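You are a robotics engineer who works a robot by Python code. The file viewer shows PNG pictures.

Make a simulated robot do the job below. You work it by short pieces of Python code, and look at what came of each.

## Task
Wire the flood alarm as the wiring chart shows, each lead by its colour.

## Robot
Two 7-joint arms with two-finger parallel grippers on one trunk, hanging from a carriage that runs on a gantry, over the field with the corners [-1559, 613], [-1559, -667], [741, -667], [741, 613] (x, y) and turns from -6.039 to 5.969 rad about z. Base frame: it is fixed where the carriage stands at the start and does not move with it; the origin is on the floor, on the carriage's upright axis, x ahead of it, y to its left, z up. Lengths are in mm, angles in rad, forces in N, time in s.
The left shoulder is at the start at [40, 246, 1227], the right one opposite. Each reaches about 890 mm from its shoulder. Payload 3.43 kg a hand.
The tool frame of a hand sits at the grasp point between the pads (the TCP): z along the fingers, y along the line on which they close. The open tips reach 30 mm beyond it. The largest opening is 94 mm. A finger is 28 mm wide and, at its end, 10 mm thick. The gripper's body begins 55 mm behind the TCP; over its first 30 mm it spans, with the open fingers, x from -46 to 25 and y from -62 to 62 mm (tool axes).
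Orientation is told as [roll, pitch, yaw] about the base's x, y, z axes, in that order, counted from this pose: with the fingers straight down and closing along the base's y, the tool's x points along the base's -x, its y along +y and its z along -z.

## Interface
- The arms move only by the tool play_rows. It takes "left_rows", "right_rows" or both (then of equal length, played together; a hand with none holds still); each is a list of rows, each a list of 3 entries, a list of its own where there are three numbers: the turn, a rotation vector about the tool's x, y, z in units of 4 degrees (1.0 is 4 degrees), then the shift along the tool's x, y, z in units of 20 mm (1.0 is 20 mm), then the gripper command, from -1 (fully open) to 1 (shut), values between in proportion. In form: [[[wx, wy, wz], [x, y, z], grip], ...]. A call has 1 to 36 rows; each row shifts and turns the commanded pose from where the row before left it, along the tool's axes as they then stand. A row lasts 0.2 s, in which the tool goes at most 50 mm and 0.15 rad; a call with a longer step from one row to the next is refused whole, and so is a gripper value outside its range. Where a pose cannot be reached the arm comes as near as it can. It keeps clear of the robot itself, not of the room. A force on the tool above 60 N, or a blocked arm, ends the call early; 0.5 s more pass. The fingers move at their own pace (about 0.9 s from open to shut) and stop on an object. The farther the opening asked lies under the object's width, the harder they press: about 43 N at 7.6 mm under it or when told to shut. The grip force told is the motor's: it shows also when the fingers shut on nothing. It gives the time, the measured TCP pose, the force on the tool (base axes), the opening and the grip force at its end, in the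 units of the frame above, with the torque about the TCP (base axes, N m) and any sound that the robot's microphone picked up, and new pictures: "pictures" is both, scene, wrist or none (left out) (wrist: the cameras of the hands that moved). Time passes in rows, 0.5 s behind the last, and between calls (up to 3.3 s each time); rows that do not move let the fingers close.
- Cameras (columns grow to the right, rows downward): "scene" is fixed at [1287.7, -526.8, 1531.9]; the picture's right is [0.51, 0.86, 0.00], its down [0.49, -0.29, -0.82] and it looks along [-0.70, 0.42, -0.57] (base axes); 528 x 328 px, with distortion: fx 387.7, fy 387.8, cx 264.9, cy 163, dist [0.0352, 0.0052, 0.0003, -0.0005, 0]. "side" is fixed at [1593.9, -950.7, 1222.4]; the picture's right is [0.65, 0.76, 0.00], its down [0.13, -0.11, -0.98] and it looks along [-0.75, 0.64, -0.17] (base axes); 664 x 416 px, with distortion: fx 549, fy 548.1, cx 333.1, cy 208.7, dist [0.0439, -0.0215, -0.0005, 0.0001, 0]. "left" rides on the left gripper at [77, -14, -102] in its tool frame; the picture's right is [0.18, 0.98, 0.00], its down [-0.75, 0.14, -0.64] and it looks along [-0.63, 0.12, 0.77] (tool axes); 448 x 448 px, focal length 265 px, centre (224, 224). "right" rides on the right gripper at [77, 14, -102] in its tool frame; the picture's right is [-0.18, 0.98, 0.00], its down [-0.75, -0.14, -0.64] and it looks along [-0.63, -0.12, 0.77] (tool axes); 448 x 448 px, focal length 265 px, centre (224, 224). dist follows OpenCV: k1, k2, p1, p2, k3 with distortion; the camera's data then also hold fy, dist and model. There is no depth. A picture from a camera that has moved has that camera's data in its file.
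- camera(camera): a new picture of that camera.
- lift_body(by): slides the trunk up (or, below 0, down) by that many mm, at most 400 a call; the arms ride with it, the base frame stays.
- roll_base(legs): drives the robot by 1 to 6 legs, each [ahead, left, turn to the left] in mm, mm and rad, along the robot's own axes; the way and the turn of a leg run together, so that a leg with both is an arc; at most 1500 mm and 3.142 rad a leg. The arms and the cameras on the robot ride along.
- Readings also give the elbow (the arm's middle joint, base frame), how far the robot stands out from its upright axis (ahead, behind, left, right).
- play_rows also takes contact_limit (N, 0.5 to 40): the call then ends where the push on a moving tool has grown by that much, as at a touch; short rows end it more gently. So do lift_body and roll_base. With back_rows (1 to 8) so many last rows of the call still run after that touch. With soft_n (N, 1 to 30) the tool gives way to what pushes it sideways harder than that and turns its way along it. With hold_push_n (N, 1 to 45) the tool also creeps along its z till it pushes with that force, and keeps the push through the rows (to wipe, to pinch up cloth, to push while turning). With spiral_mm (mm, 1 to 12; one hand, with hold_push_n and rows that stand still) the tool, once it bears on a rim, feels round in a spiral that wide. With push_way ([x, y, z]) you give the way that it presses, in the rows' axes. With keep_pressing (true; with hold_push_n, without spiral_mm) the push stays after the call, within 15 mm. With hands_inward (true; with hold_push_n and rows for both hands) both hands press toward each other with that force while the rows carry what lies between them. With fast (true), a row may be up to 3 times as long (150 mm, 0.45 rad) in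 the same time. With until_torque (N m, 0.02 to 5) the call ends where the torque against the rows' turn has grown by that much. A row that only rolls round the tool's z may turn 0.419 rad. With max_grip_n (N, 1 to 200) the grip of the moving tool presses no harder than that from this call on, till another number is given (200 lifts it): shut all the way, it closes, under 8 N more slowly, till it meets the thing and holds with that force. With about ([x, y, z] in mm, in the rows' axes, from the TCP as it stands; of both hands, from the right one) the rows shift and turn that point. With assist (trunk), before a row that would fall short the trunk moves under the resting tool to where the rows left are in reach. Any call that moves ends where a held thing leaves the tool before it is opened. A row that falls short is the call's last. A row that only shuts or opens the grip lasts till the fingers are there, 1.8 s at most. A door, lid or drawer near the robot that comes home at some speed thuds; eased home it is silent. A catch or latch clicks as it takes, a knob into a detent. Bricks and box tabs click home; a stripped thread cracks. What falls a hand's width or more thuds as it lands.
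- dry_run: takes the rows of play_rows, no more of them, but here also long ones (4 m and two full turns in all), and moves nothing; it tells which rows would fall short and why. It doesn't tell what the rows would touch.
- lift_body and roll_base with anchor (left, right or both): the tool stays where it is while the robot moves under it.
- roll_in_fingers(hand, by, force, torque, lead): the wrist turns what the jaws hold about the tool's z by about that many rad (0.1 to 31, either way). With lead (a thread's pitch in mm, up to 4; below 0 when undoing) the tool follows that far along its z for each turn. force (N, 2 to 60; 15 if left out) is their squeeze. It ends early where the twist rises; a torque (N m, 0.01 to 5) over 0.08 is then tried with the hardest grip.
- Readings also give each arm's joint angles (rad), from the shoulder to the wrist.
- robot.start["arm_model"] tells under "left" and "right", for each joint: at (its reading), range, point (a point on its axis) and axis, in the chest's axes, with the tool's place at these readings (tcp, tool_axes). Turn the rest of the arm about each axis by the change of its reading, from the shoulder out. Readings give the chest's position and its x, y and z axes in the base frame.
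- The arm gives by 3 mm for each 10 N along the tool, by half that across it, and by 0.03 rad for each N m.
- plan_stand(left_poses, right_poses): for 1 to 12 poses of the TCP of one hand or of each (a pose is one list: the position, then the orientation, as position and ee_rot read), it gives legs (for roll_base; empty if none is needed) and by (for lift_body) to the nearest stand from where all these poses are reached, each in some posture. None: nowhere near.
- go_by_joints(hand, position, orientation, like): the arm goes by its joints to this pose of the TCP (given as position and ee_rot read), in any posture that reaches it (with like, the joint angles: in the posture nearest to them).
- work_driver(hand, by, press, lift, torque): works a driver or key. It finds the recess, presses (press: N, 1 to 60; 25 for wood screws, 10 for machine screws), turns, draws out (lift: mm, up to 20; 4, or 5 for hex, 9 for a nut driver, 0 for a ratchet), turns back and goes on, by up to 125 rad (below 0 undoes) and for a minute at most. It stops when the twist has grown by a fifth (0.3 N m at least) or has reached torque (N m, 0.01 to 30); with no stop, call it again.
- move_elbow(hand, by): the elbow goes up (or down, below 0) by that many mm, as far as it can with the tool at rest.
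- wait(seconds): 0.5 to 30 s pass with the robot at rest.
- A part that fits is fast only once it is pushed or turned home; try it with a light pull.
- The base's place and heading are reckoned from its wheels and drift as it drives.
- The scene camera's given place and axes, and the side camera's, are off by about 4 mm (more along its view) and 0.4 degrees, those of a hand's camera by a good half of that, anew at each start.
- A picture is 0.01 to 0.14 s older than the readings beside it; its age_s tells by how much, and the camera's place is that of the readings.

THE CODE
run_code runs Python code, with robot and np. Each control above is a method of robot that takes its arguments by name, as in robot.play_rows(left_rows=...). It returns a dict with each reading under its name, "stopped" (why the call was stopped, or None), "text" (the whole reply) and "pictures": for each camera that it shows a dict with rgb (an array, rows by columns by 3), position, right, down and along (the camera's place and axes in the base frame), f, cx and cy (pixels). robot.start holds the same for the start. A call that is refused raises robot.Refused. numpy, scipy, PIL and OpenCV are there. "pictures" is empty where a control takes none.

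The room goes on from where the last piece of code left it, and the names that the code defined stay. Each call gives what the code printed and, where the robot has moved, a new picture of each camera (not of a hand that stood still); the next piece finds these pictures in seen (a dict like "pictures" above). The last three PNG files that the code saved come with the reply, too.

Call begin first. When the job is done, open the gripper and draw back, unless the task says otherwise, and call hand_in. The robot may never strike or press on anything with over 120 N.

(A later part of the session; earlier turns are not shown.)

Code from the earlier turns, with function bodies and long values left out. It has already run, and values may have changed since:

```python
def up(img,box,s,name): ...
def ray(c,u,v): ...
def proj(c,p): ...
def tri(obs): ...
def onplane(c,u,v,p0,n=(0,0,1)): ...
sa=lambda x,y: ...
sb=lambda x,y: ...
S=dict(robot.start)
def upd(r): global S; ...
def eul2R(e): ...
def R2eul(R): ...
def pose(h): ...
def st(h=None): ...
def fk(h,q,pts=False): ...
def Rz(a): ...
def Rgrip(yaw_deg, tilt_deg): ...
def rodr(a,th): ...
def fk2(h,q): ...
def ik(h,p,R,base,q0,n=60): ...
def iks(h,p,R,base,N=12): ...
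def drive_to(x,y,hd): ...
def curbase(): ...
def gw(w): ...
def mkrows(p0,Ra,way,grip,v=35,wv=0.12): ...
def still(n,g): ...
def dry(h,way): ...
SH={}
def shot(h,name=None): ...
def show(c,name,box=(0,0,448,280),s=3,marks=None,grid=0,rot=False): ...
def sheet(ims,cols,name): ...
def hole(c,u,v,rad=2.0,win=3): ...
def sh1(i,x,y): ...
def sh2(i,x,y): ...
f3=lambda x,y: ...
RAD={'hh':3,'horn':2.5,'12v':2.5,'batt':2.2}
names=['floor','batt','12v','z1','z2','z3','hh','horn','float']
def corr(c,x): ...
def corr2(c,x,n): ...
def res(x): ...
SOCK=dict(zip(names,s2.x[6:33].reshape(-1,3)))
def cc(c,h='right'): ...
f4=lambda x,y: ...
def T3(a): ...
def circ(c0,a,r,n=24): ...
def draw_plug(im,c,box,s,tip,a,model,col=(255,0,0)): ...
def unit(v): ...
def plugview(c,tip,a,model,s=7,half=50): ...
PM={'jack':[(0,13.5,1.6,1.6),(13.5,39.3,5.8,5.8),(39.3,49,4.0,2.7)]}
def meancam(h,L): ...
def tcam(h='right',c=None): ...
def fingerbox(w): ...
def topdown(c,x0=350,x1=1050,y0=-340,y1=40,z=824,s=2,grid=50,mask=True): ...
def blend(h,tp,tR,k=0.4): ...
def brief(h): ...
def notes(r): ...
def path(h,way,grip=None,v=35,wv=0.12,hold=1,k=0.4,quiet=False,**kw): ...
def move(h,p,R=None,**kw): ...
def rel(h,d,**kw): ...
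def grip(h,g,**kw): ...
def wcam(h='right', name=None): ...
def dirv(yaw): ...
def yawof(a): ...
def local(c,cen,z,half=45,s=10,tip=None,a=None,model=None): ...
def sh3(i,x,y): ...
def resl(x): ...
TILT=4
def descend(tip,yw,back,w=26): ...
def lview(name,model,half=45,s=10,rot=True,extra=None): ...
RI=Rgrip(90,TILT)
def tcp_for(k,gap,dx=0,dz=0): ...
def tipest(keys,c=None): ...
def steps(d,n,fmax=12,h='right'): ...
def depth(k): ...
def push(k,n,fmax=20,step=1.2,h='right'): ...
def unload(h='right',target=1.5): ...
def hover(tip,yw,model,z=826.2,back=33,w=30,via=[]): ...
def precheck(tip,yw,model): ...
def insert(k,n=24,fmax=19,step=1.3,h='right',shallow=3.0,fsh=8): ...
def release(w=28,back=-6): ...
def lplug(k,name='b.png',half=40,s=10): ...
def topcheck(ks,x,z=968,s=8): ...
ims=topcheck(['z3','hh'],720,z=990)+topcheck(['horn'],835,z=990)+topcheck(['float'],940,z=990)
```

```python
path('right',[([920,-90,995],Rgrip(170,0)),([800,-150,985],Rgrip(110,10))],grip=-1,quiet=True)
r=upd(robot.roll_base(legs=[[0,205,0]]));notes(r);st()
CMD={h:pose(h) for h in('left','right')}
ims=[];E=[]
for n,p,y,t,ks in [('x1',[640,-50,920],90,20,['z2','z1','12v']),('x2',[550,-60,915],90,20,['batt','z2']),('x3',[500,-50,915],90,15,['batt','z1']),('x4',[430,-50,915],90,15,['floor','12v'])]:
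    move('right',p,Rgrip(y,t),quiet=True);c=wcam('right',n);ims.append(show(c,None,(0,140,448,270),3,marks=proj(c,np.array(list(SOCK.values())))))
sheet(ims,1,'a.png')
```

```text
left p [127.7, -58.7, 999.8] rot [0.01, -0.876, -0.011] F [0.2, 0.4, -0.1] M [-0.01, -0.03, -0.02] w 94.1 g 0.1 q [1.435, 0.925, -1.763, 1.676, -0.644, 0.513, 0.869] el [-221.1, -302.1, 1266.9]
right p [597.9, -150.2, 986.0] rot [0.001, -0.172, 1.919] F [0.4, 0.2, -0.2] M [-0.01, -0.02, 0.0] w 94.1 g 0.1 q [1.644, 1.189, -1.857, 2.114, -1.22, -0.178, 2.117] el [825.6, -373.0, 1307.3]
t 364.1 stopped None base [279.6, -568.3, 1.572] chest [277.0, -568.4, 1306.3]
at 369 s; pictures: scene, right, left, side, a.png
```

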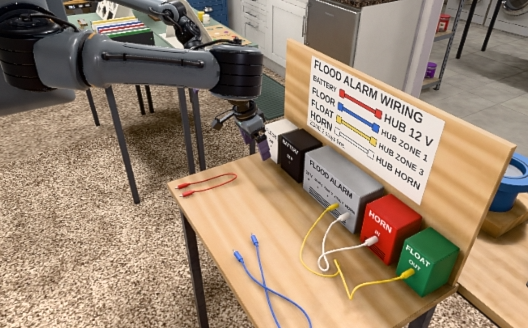

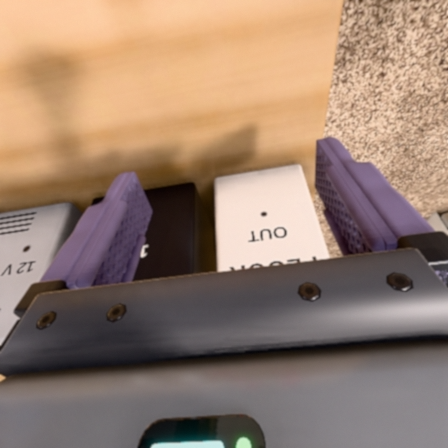

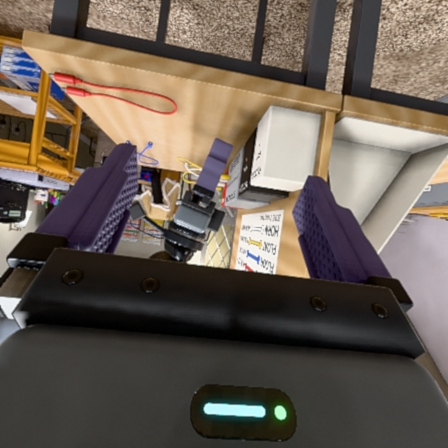

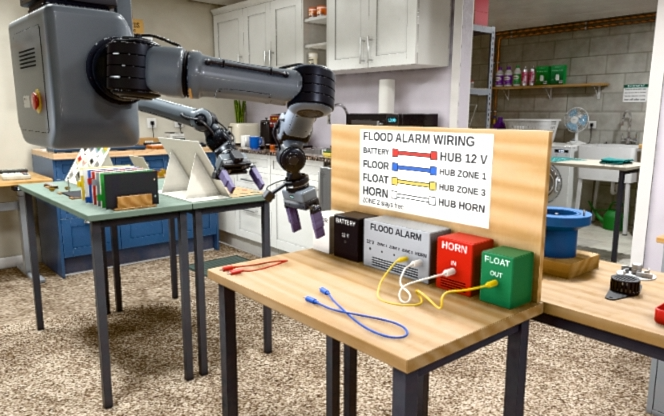

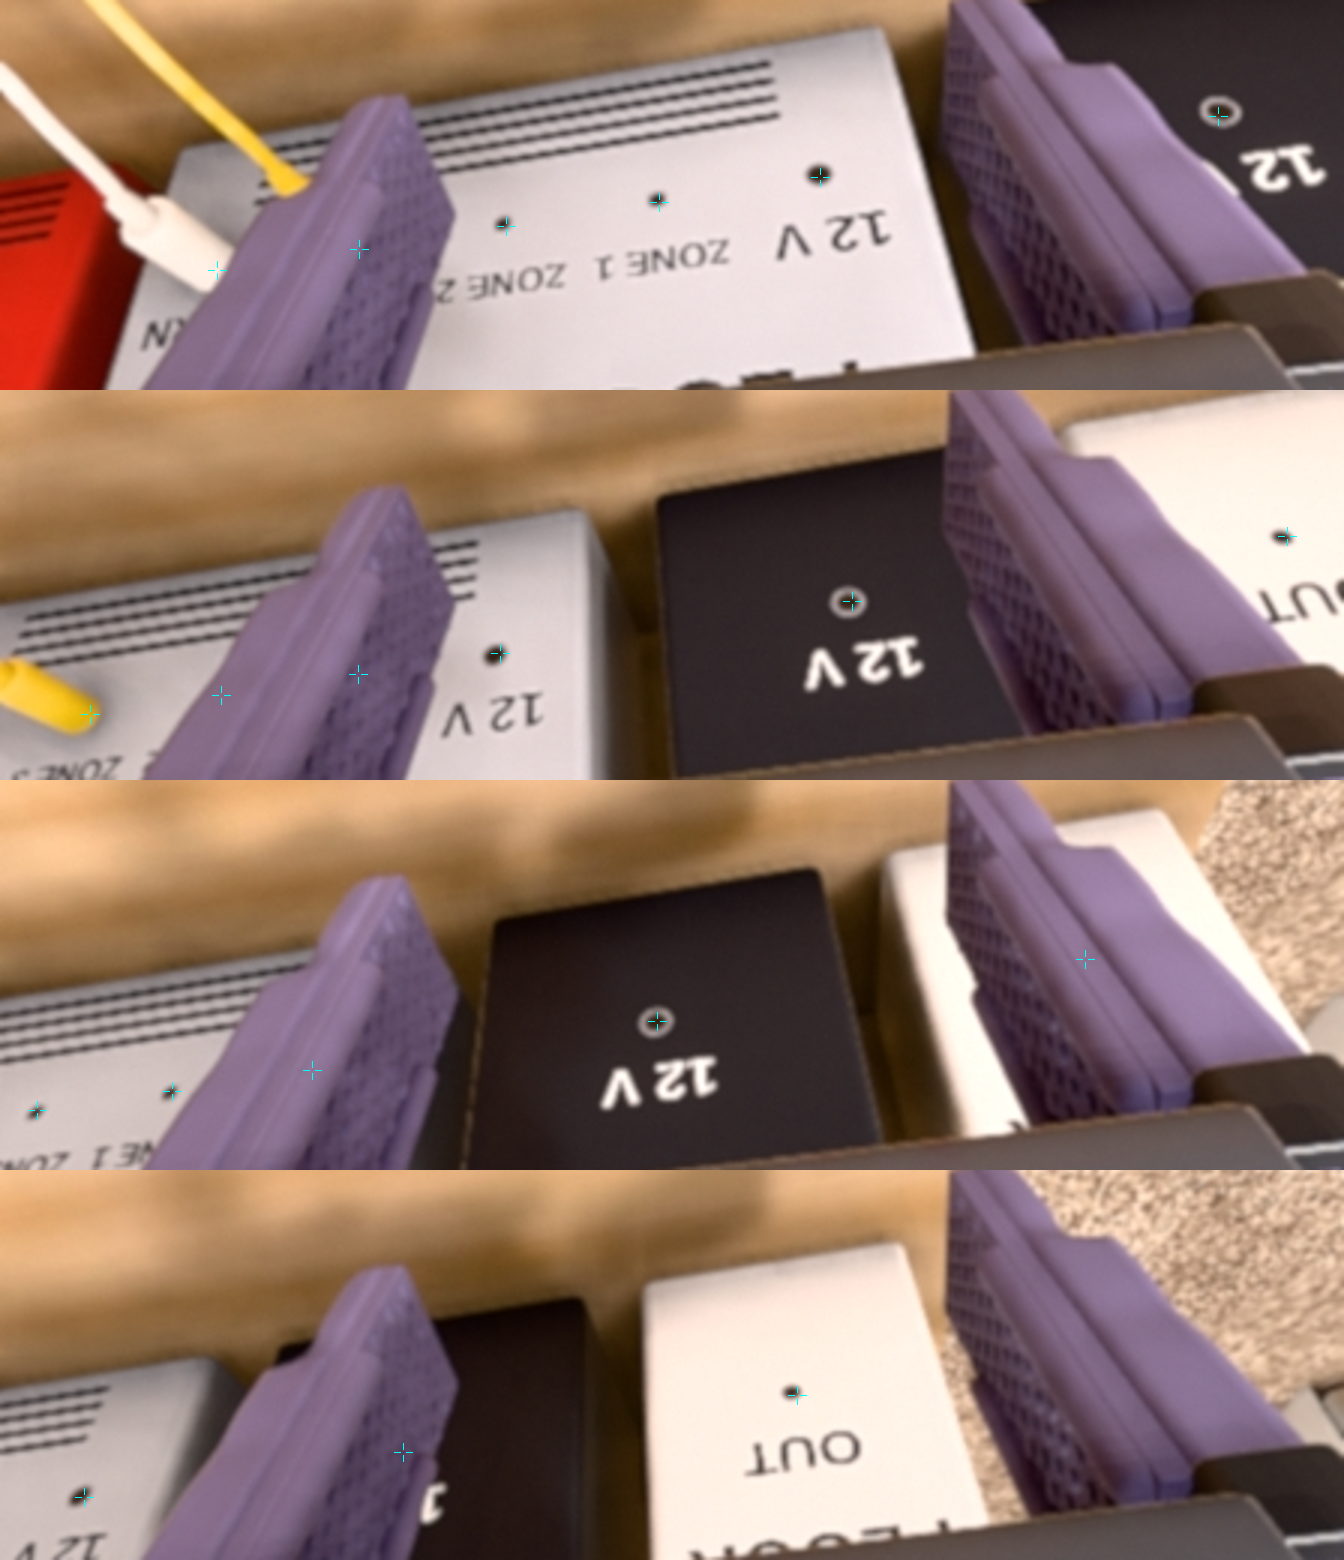

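```python
vis={'x1':['z2','z1','12v','batt'],'x2':['12v','batt','floor'],'x3':['z2','z1','batt'],'x4':['12v','floor']}
E={}
for n,ks in vis.items():
    for k in ks:
        c=SH[n];uv=hole(c,*proj(c,SOCK[k]),rad=RAD.get(k,1.6)*(1.2 if k=='batt' else 1),win=2.5);e=onplane(c,*uv,SOCK[k],(0,1,0))-SOCK[k];print(n,k,e);E.setdefault(k,[]).append(e)
dx=np.mean([e[0] for v in E.values() for e in v]);print(dx)
for k in names: SOCK[k][0]+=dx;SOCK[k][2]=869.4
SOCK['floor'][0]+=0.3
PM['dc']=[(0,10,2.75,2.75),(10,36,6.5,6.5),(36,46,4.0,2.8)]
L=hover((442,-302),272,PM['dc'],z=826.9,back=30,w=34,via=[(np.array([470,-130,950.]),Rgrip(140,TILT)),(np.array([460,-220,940.]),Rgrip(220,TILT))])
path('left',[([250,-200,950],Rgrip(-15,45))],quiet=True)
c=wcam('left','Lr');m=proj(c,[420,-280,827]).round().astype(int);show(c,'b.png',(m[0]-50,m[1]-40,m[0]+50,m[1]+40),10,rot=True)
```

```text
x1 z2 [ 0.97  0.   -0.89]
x1 z1 [ 0.66  0.   -1.03]
x1 12v [ 0.15  0.   -1.04]
x1 batt [-0.99  0.   -1.28]
x2 12v [1.73 0.   0.2 ]
x2 batt [1.06 0.   0.12]
x2 floor [ 1.22  0.   -0.12]
x3 z2 [0.27 0.   0.75]
x3 z1 [0.48 0.   0.54]
x3 batt [0.48 0.   0.2 ]
x4 12v [ 1.77  0.   -0.63]
x4 floor [ 1.19 -0.   -1.4 ]
0.7491500630949494
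right p [440.0, -271.4, 884.9] rot [0.0, -0.069, -1.539] F [0.3, -0.3, -0.5] M [-0.02, -0.01, 0.02] w 33.8 g 0.0 stop: None
at 377 s; pictures: scene, right, left, side, a.png, b.png
```

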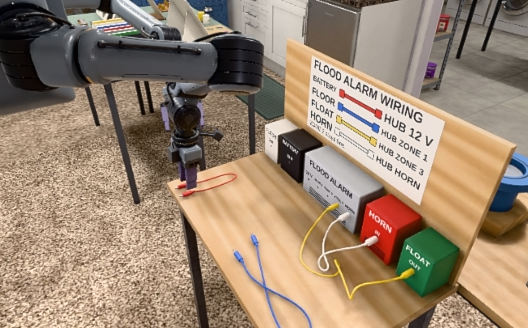

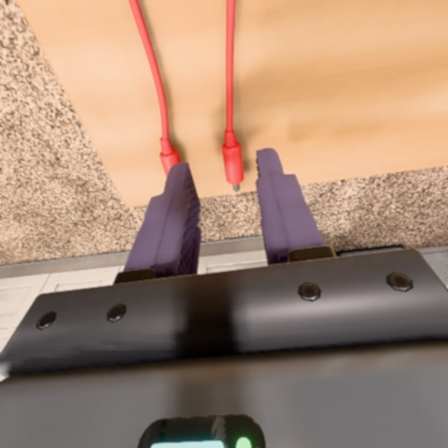

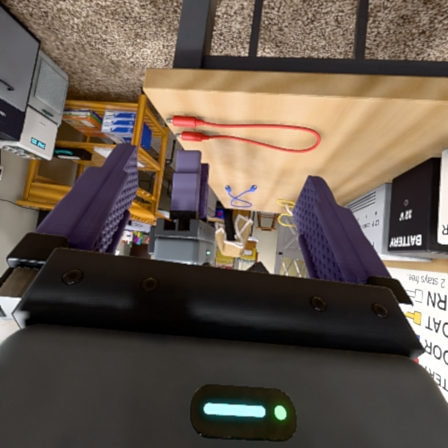

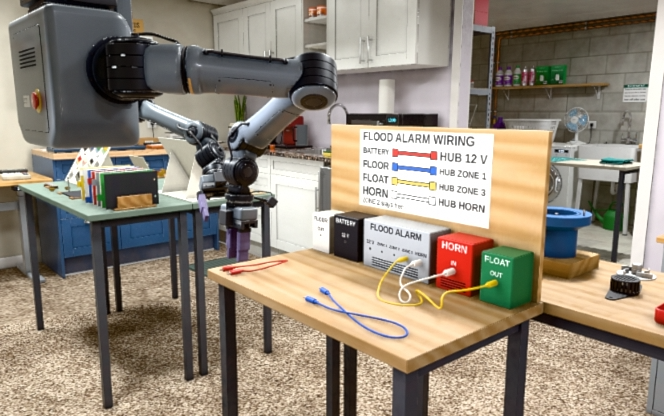

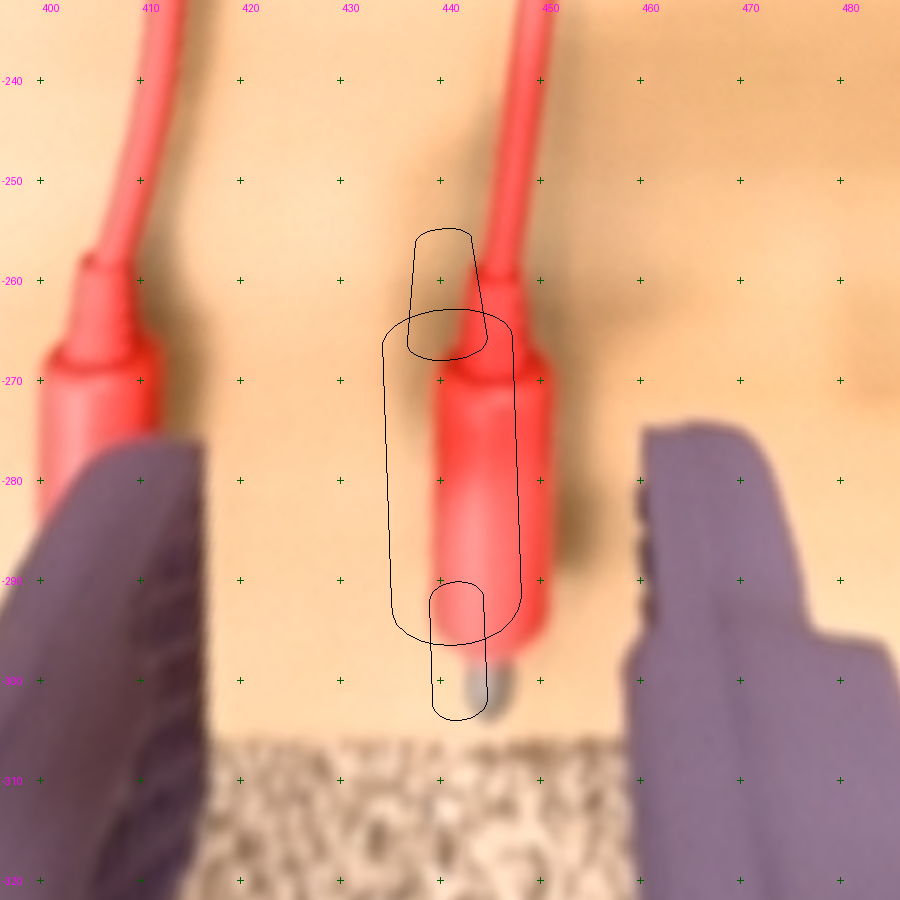

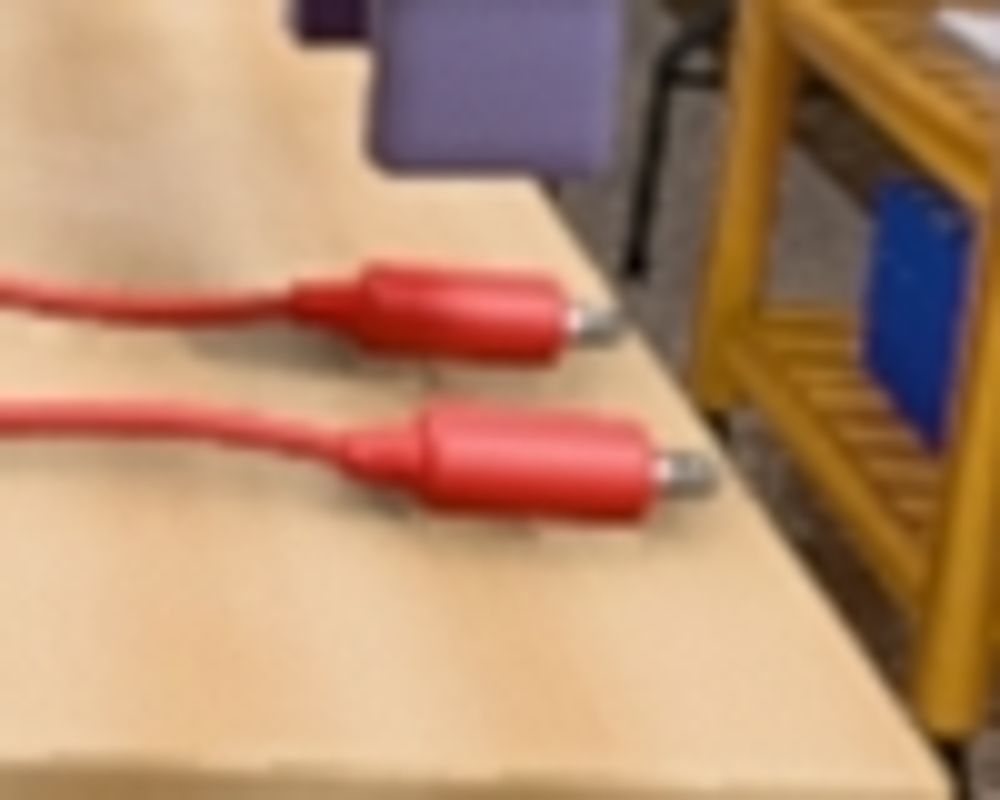

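```python
PM['dc']=[(0,8.7,2.5,2.5),(8.7,34.7,5.9,5.9),(34.7,44.5,4.0,2.8)]
tip=np.array([444.9,-302.4,826.3]);yw=269.5
r=descend(tip,yw,8.7+20,w=26)
c,L=precheck(tip,yw,PM['dc'])
```

```text
right p [446.1, -275.1, 853.8] rot [-0.001, -0.071, -1.577] F [0.7, 0.0, 0.2] M [-0.01, -0.02, -0.01] w 26.0 g 0.0 stop: None
[ 445.68 -273.92  853.36] tip in tool [-26.49  -0.57  29.01] axis [-1.   -0.    0.07]
at 380 s; pictures: scene, right, side, a.png
```

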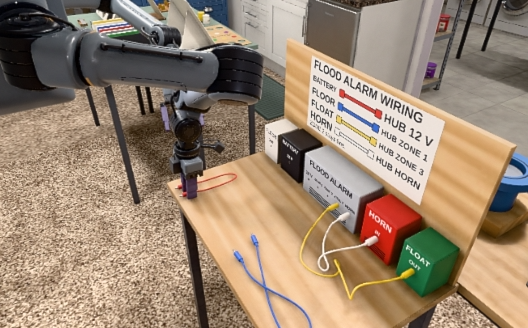

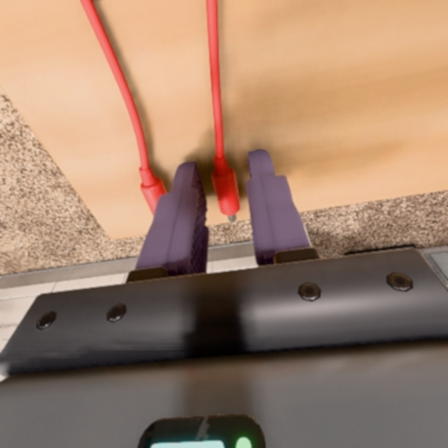

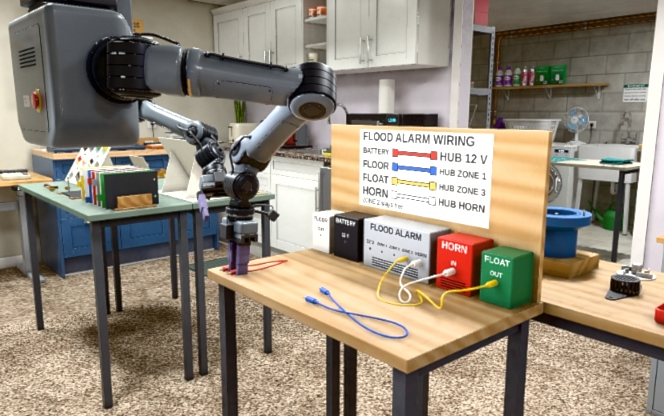

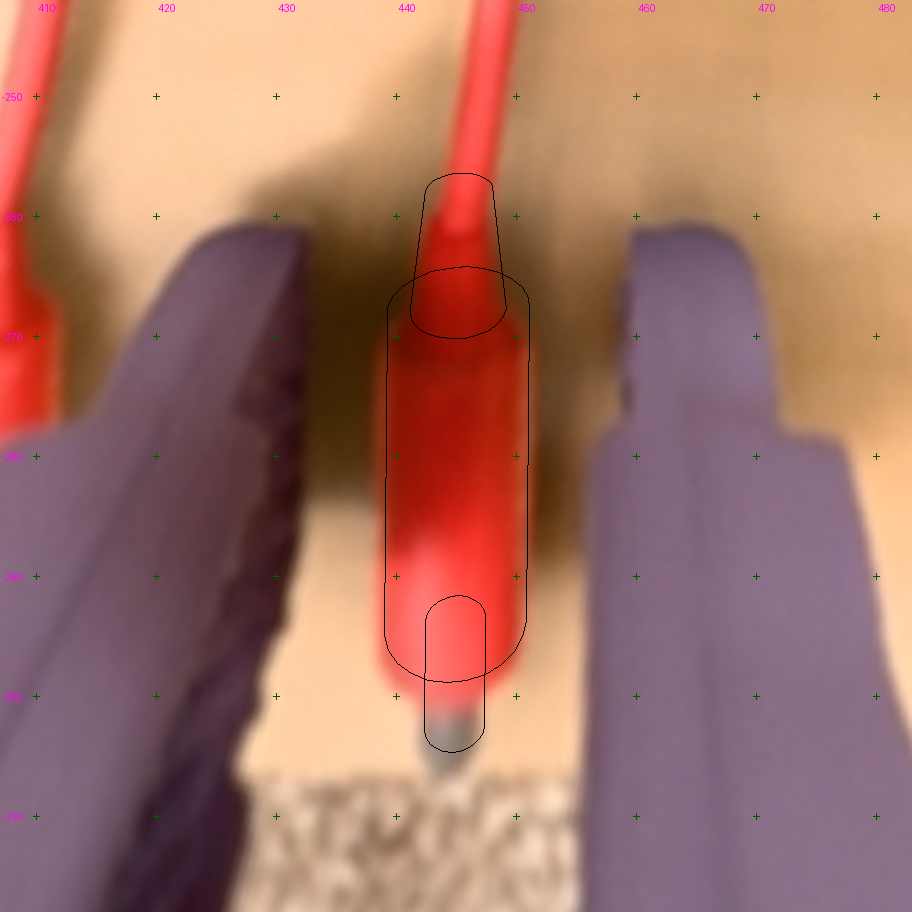

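```python
TIP=np.array([-28.0,0,28.2])
r=grip('right',1.0)
r=rel('right',[3,5,30],v=10,quiet=True)
path('left',[([250,-80,950],Rgrip(0,48))],quiet=True)
way=[([480,-215,930],Rgrip(265,TILT)),([530,-140,950],Rgrip(235,TILT)),([570,-105,955],Rgrip(170,TILT))]
r=path('right',way,v=12,wv=0.08,hold=2)
```

```text
right p [446.1, -275.1, 853.7] rot [-0.001, -0.071, -1.577] F [-0.7, -0.7, 0.0] M [0.03, 0.03, -0.03] w 10.8 g 42.6 stop: None
off by [ 1.9  3.  -0.6]
right p [571.9, -102.0, 954.4] rot [0.006, -0.068, 2.969] F [-0.4, -0.6, 0.0] M [0.04, -0.04, 0.02] w 10.8 g 43.6 stop: None
at 391 s; pictures: scene, right, left, side
```

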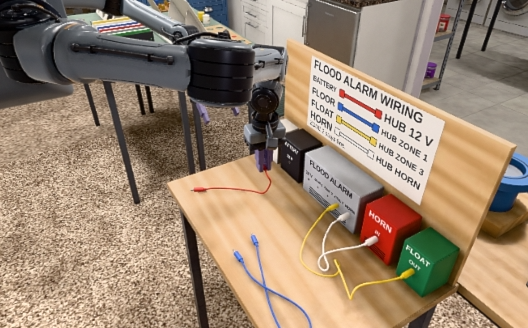

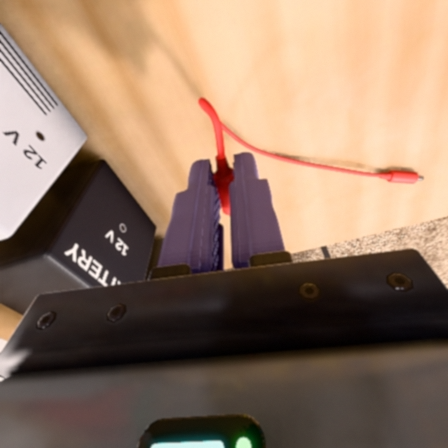

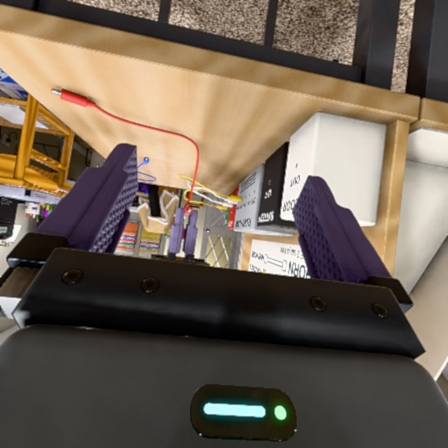

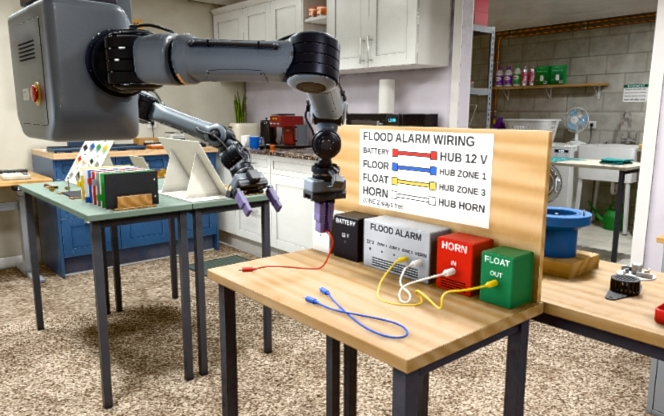

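```python
way=[([600,-70,950],Rgrip(120,TILT)),(tcp_for('12v',25,0,35),RI),(tcp_for('12v',8),RI)]
r=path('right',way,v=12,wv=0.08,hold=2)
r=path('left',[([470,-75,925],Rgrip(10,51))],quiet=True)
c,_=lview('b.png',PM['dc'],extra=SOCK['12v'])
c=wcam();print(c['tcp']+c['R']@TIP-SOCK['12v'])
show(c,'a.png',(20,120,448,280),3,marks=proj(c,np.array(list(SOCK.values()))),grid=20)
```

```text
right p [611.4, -21.3, 894.8] rot [-0.004, -0.068, 1.572] F [-0.3, -0.5, 0.0] M [0.02, 0.03, 0.03] w 10.8 g 42.9 stop: None
[-1.36 -8.64 -3.5 ]
at 400 s; pictures: scene, right, left, side, b.png, a.png
```

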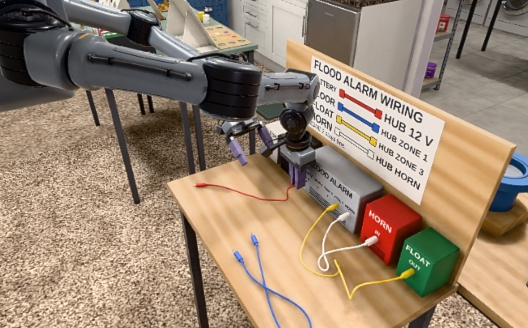

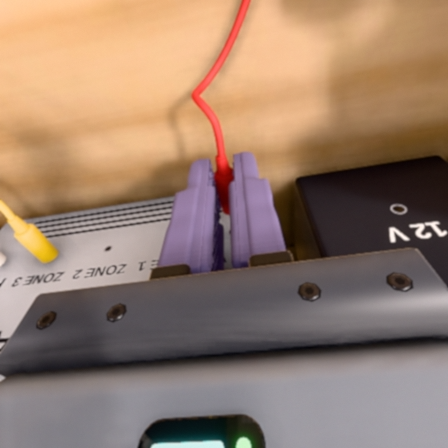

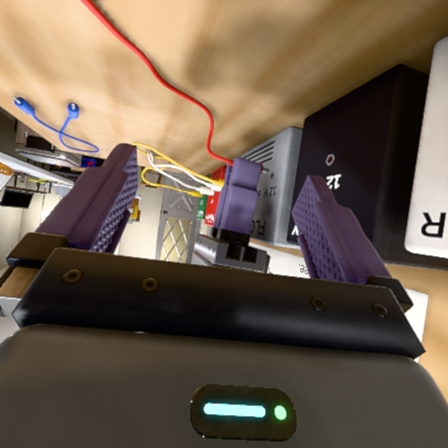

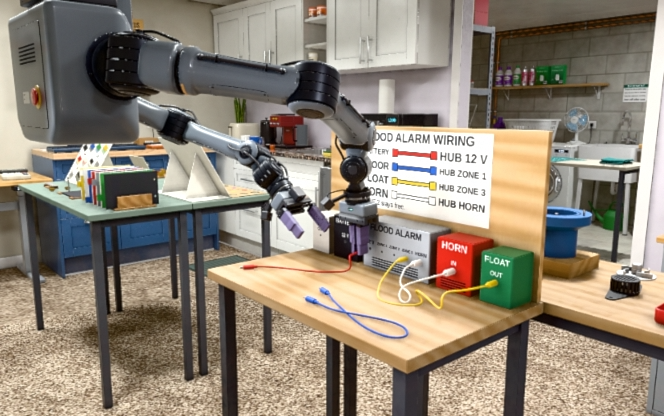

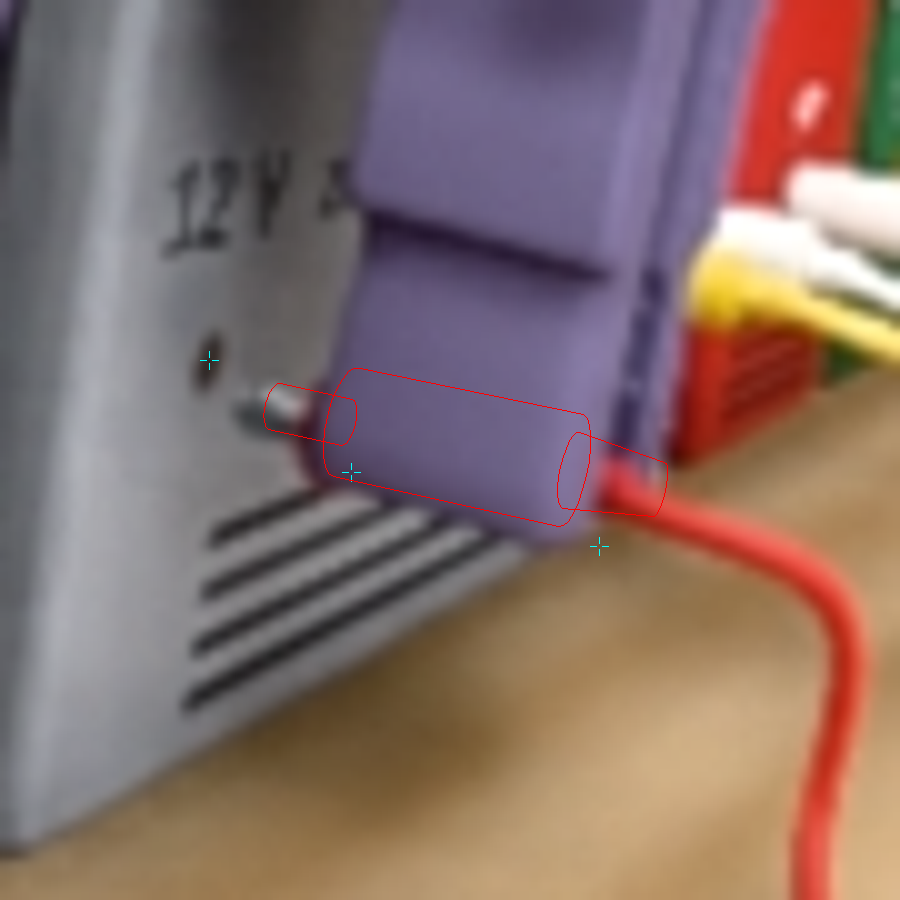

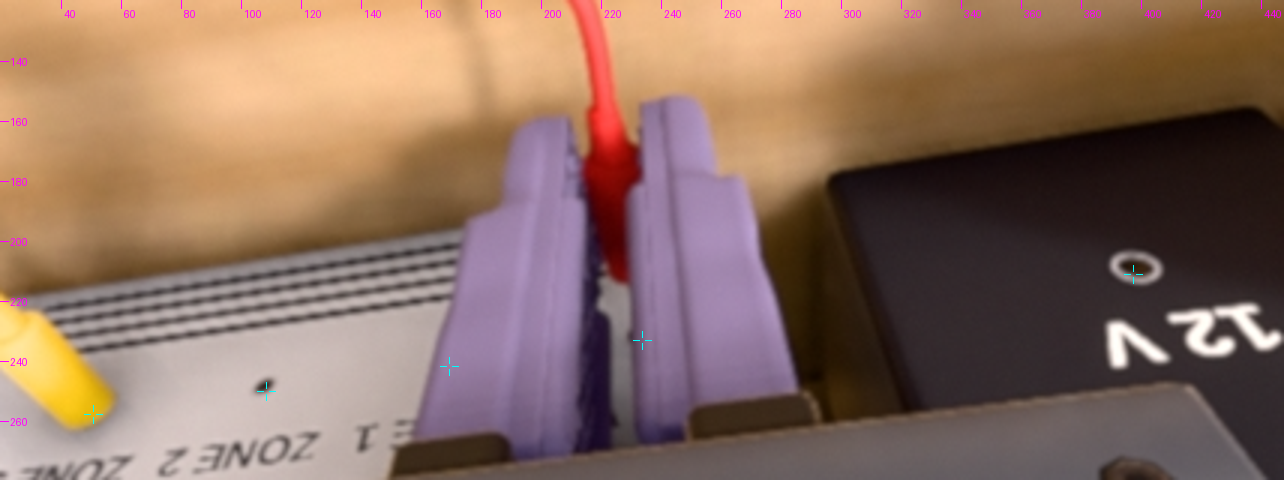

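```python
r=rel('right',[1.4,1.5,3.6],v=2,hold=2)
c,_=lview('b.png',PM['dc'],extra=SOCK['12v'])
c=wcam();t=tipest(['z2','batt'],c);print('tip',t-SOCK['12v'],c['tcp']+c['R']@TIP-SOCK['12v']);print(S['chest position'])
```

```text
right p [613.1, -18.2, 899.9] rot [-0.004, -0.068, 1.572] F [-0.4, 0.1, -0.2] M [0.02, 0.01, 0.0] w 10.8 g 42.7 stop: None
  z2 [112.56 239.56] [ 0.97 -0.   -0.42]
  batt [398.31 199.81] [-1.22 -0.   -0.31]
tip [ 1.17 -7.09  4.11] [ 1.04 -7.09  3.75]
[278.6, -567.9, 1304.7]
at 401 s; pictures: scene, right, side, b.png
```

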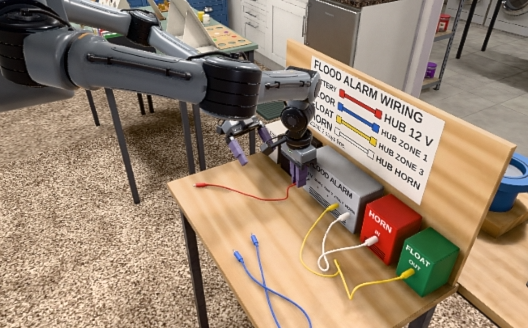

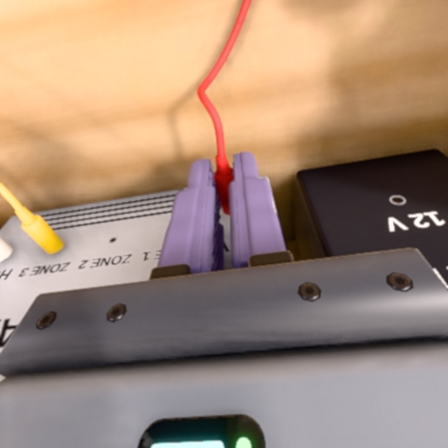

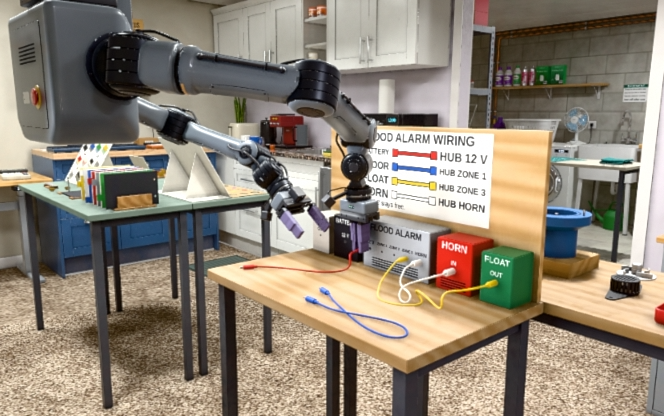

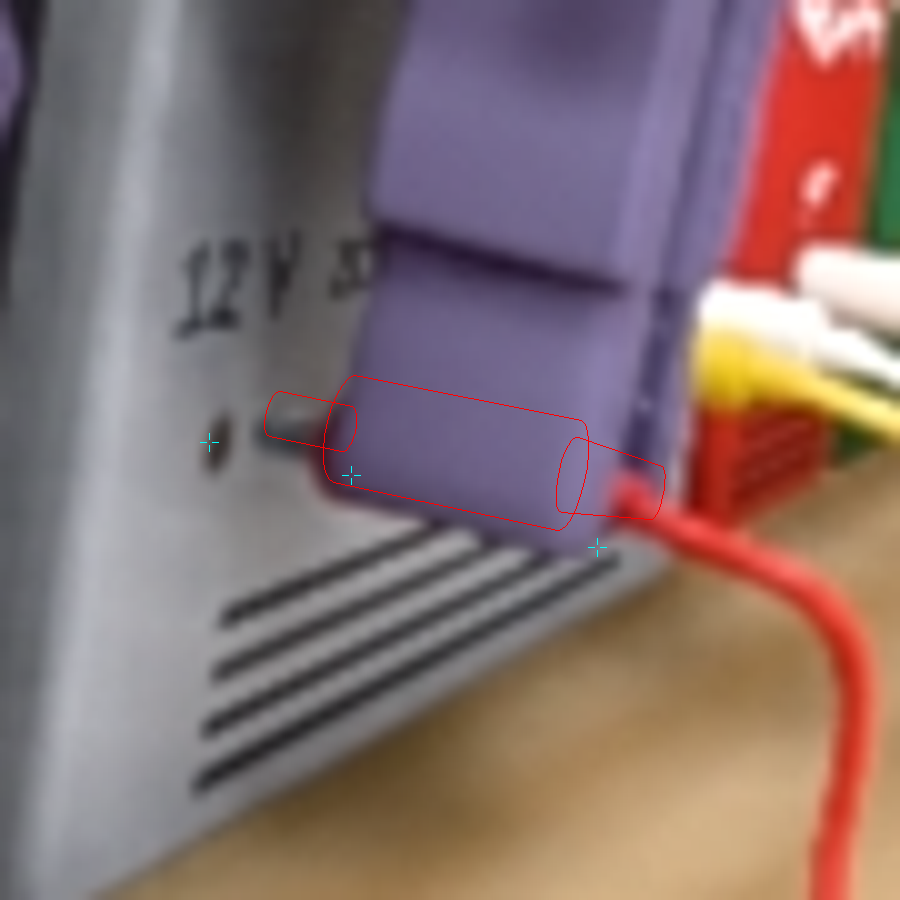

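```python
r=rel('right',[-0.9,2.0,-2.4],v=2,hold=3)
c,_=lview('b.png',PM['dc'],extra=SOCK['12v'])
c=wcam();t=tipest(['z2','batt'],c);print('tip',t-SOCK['12v'],c['tcp']+c['R']@TIP-SOCK['12v']);print(S['chest position'])
```

```text
right p [611.9, -16.9, 897.6] rot [-0.004, -0.068, 1.572] F [-0.3, -0.3, 0.5] M [0.01, -0.05, 0.0] w 10.8 g 42.9 stop: None
  z2 [108.44 240.06] [ 1.36 -0.   -1.13]
  batt [395.81 199.19] [ 0.07 -0.   -1.77]
tip [-0.74 -5.25  2.63] [-0.02 -5.25  1.18]
[278.6, -567.9, 1304.7]
at 402 s; pictures: scene, side, b.png
```

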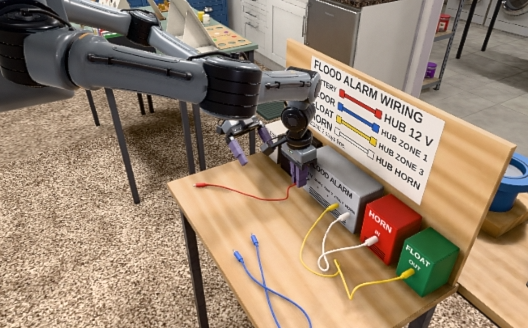

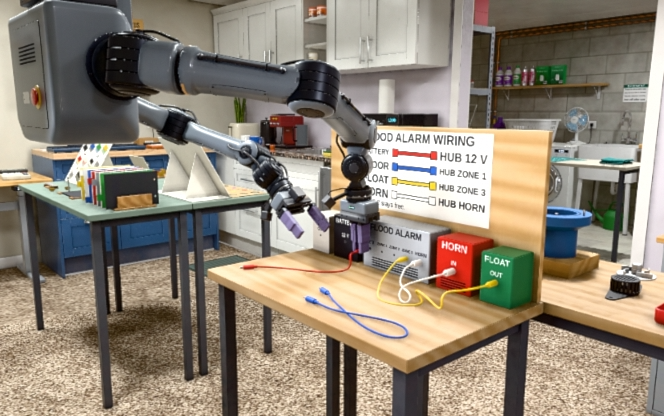

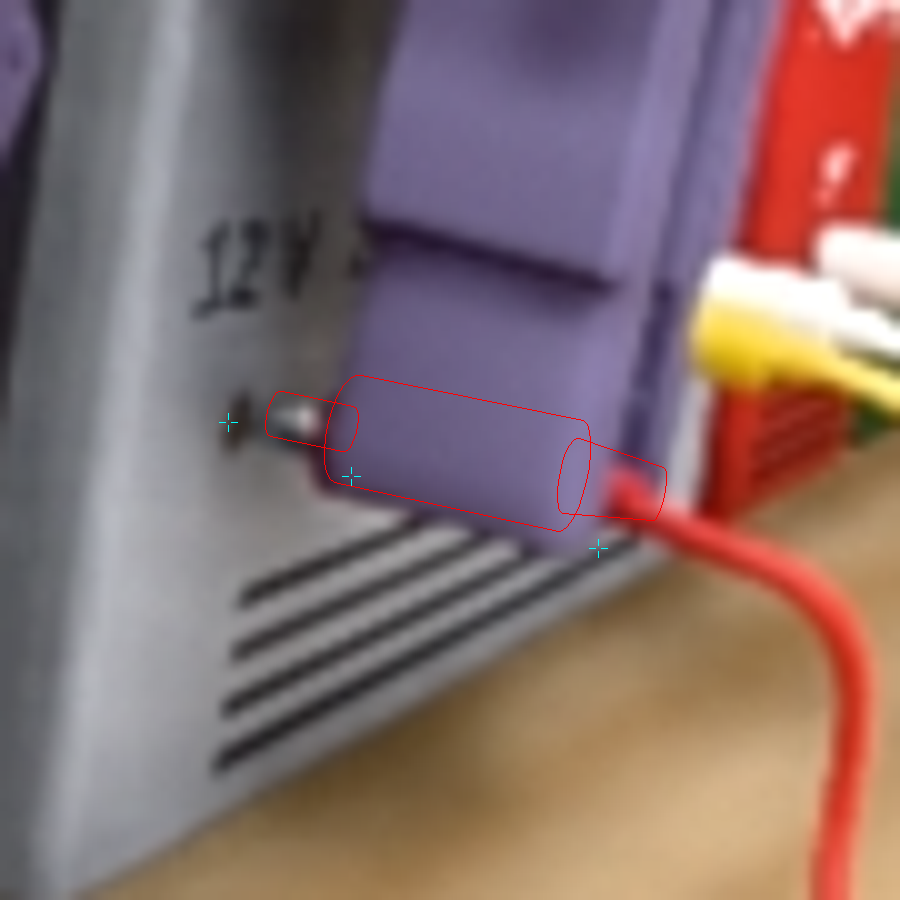

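```python
rel('right',[0.3,0.5,-0.2],v=2,hold=1,quiet=True)
snap=insert('12v',n=26,step=1.1,fmax=19,shallow=0.5,fsh=8)
c,_=lview('b.png',PM['dc'],extra=SOCK['12v'])
```

```text
0 [613.2, -15.2, 895.8] depth -3.7 [-0.6 -0.5  0.5] [-0.02, 0.0, 0.01] 10.8
1 [612.8, -15.0, 895.6] depth -3.5 [ 0.3 -0.9 -0.7] [-0.03, -0.04, -0.04] 10.8
2 [611.6, -12.6, 895.9] depth -1.1 [ 1.8 -2.7  0.2] [-0.06, -0.04, -0.06] 10.7
3 [611.6, -12.1, 895.9] depth -0.6 [ 1.6 -3.   0.4] [-0.03, -0.01, -0.06] 10.7
4 [612.0, -12.4, 897.2] depth -1.0 [ 0.5 -4.1  1.2] [-0.08, 0.0, -0.01] 10.7
5 [612.0, -12.0, 897.3] depth -0.6 [ 0.  -4.9  2.1] [-0.09, 0.02, 0.02] 10.7
6 [611.7, -10.6, 897.0] depth 0.7 [-0.8 -6.2  2.4] [-0.1, -0.03, -0.02] 10.7
7 [611.7, -10.4, 897.2] depth 0.9 [ 0.4 -6.8  0.2] [-0.19, -0.02, 0.0] 10.7
8 [612.2, -8.8, 897.5] depth 2.5 [-0.6 -8.7  3. ] [-0.16, 0.01, 0.0] 10.7
9 [612.1, -8.6, 897.6] depth 2.6 [ 0.3 -9.8  1.9] [-0.22, -0.04, 0.01] 10.7
10 [612.8, -8.4, 897.1] depth 2.8 [ -0.6 -10.4   2.5] [-0.23, 0.0, 0.03] 10.7
11 [612.8, -8.2, 897.1] depth 2.9 [  0.4 -11.1   2.3] [-0.24, 0.03, -0.01] 10.7
12 [612.0, -5.7, 896.8] depth 5.5 [ 1.6 -9.1  1.7] [-0.21, -0.02, 0.0] 10.7
  >> heard: snap
13 [613.2, -5.3, 897.9] depth 5.8 [ 0.2 -9.5  0. ] [-0.27, 0.01, -0.02] 10.7
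14 [612.5, -5.5, 897.5] depth 5.6 [ 0.4 -9.6  0.2] [-0.25, -0.03, 0.0] 10.7
15 [612.6, -5.4, 897.5] depth 5.6 [ -1.1 -12.7   1.3] [-0.3, 0.04, 0.04] 10.7
16 [612.6, -5.3, 897.6] depth 5.6 [ -1.2 -16.    1.7] [-0.29, 0.02, 0.04] 10.7
17 [612.5, -5.2, 897.6] depth 5.6 [ -1.3 -19.    3.9] [-0.33, 0.05, 0.0] 10.7
18 [612.5, -5.2, 897.6] depth 5.6 [ -0.4 -18.4   3.5] [-0.35, 0.03, 0.03] 10.7
19 [612.5, -5.1, 897.7] depth 5.6 [ -0.7 -20.5   1.8] [-0.41, 0.04, 0.04] 10.7
at 422 s; pictures: scene, right, side, b.png
```

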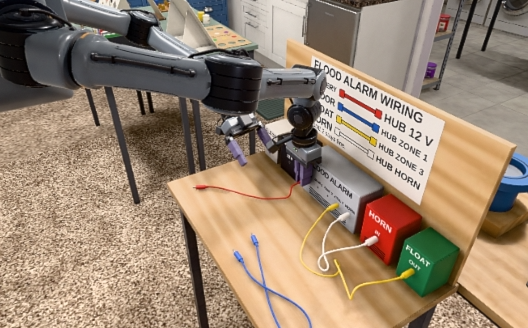

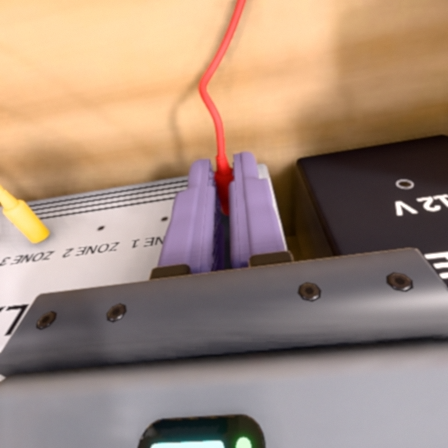

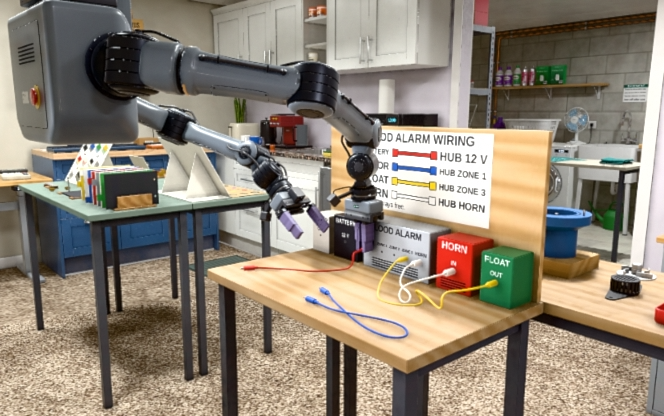

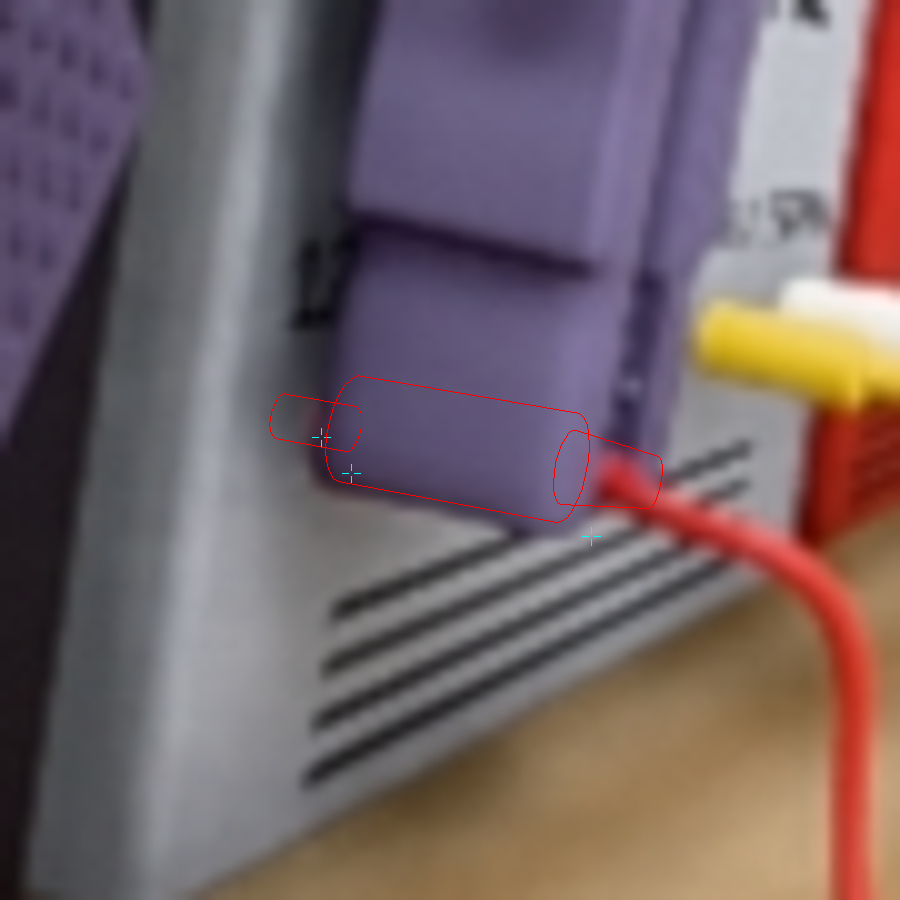

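```python
release();lplug('12v')
path('left',[([250,-80,960],Rgrip(-10,46))],quiet=True)
path('right',[([590,-100,965],Rgrip(130,TILT)),([480,-220,950],Rgrip(235,TILT))],grip=gw(70),quiet=True)
c=wcam();topdown(c,360,660,-330,-100,826.3,4).save('a.png')
```

```text
unload [612.5, -5.3, 897.6] [0.9, -11.6, -1.2]
  unload [612.4, -5.4, 897.4] [0.5, -7.8, -3.9]
  unload [612.4, -5.6, 897.3] [0.7, -2.4, -4.4]
right p [612.1, -5.6, 897.2] rot [-0.003, -0.07, 1.571] F [-0.1, -1.2, 0.0] M [0.03, -0.02, 0.0] w 27.8 g 0.1 stop: None
off by [-0.8  4.1  2.5]
right p [611.3, -7.5, 941.7] rot [-0.001, -0.07, 1.571] F [-0.4, 0.0, -1.1] M [0.0, -0.01, 0.01] w 27.8 g 0.0 stop: None
off by [1.2 3.7 2.3]
at 437 s; pictures: scene, right, left, side, b.png, a.png
```

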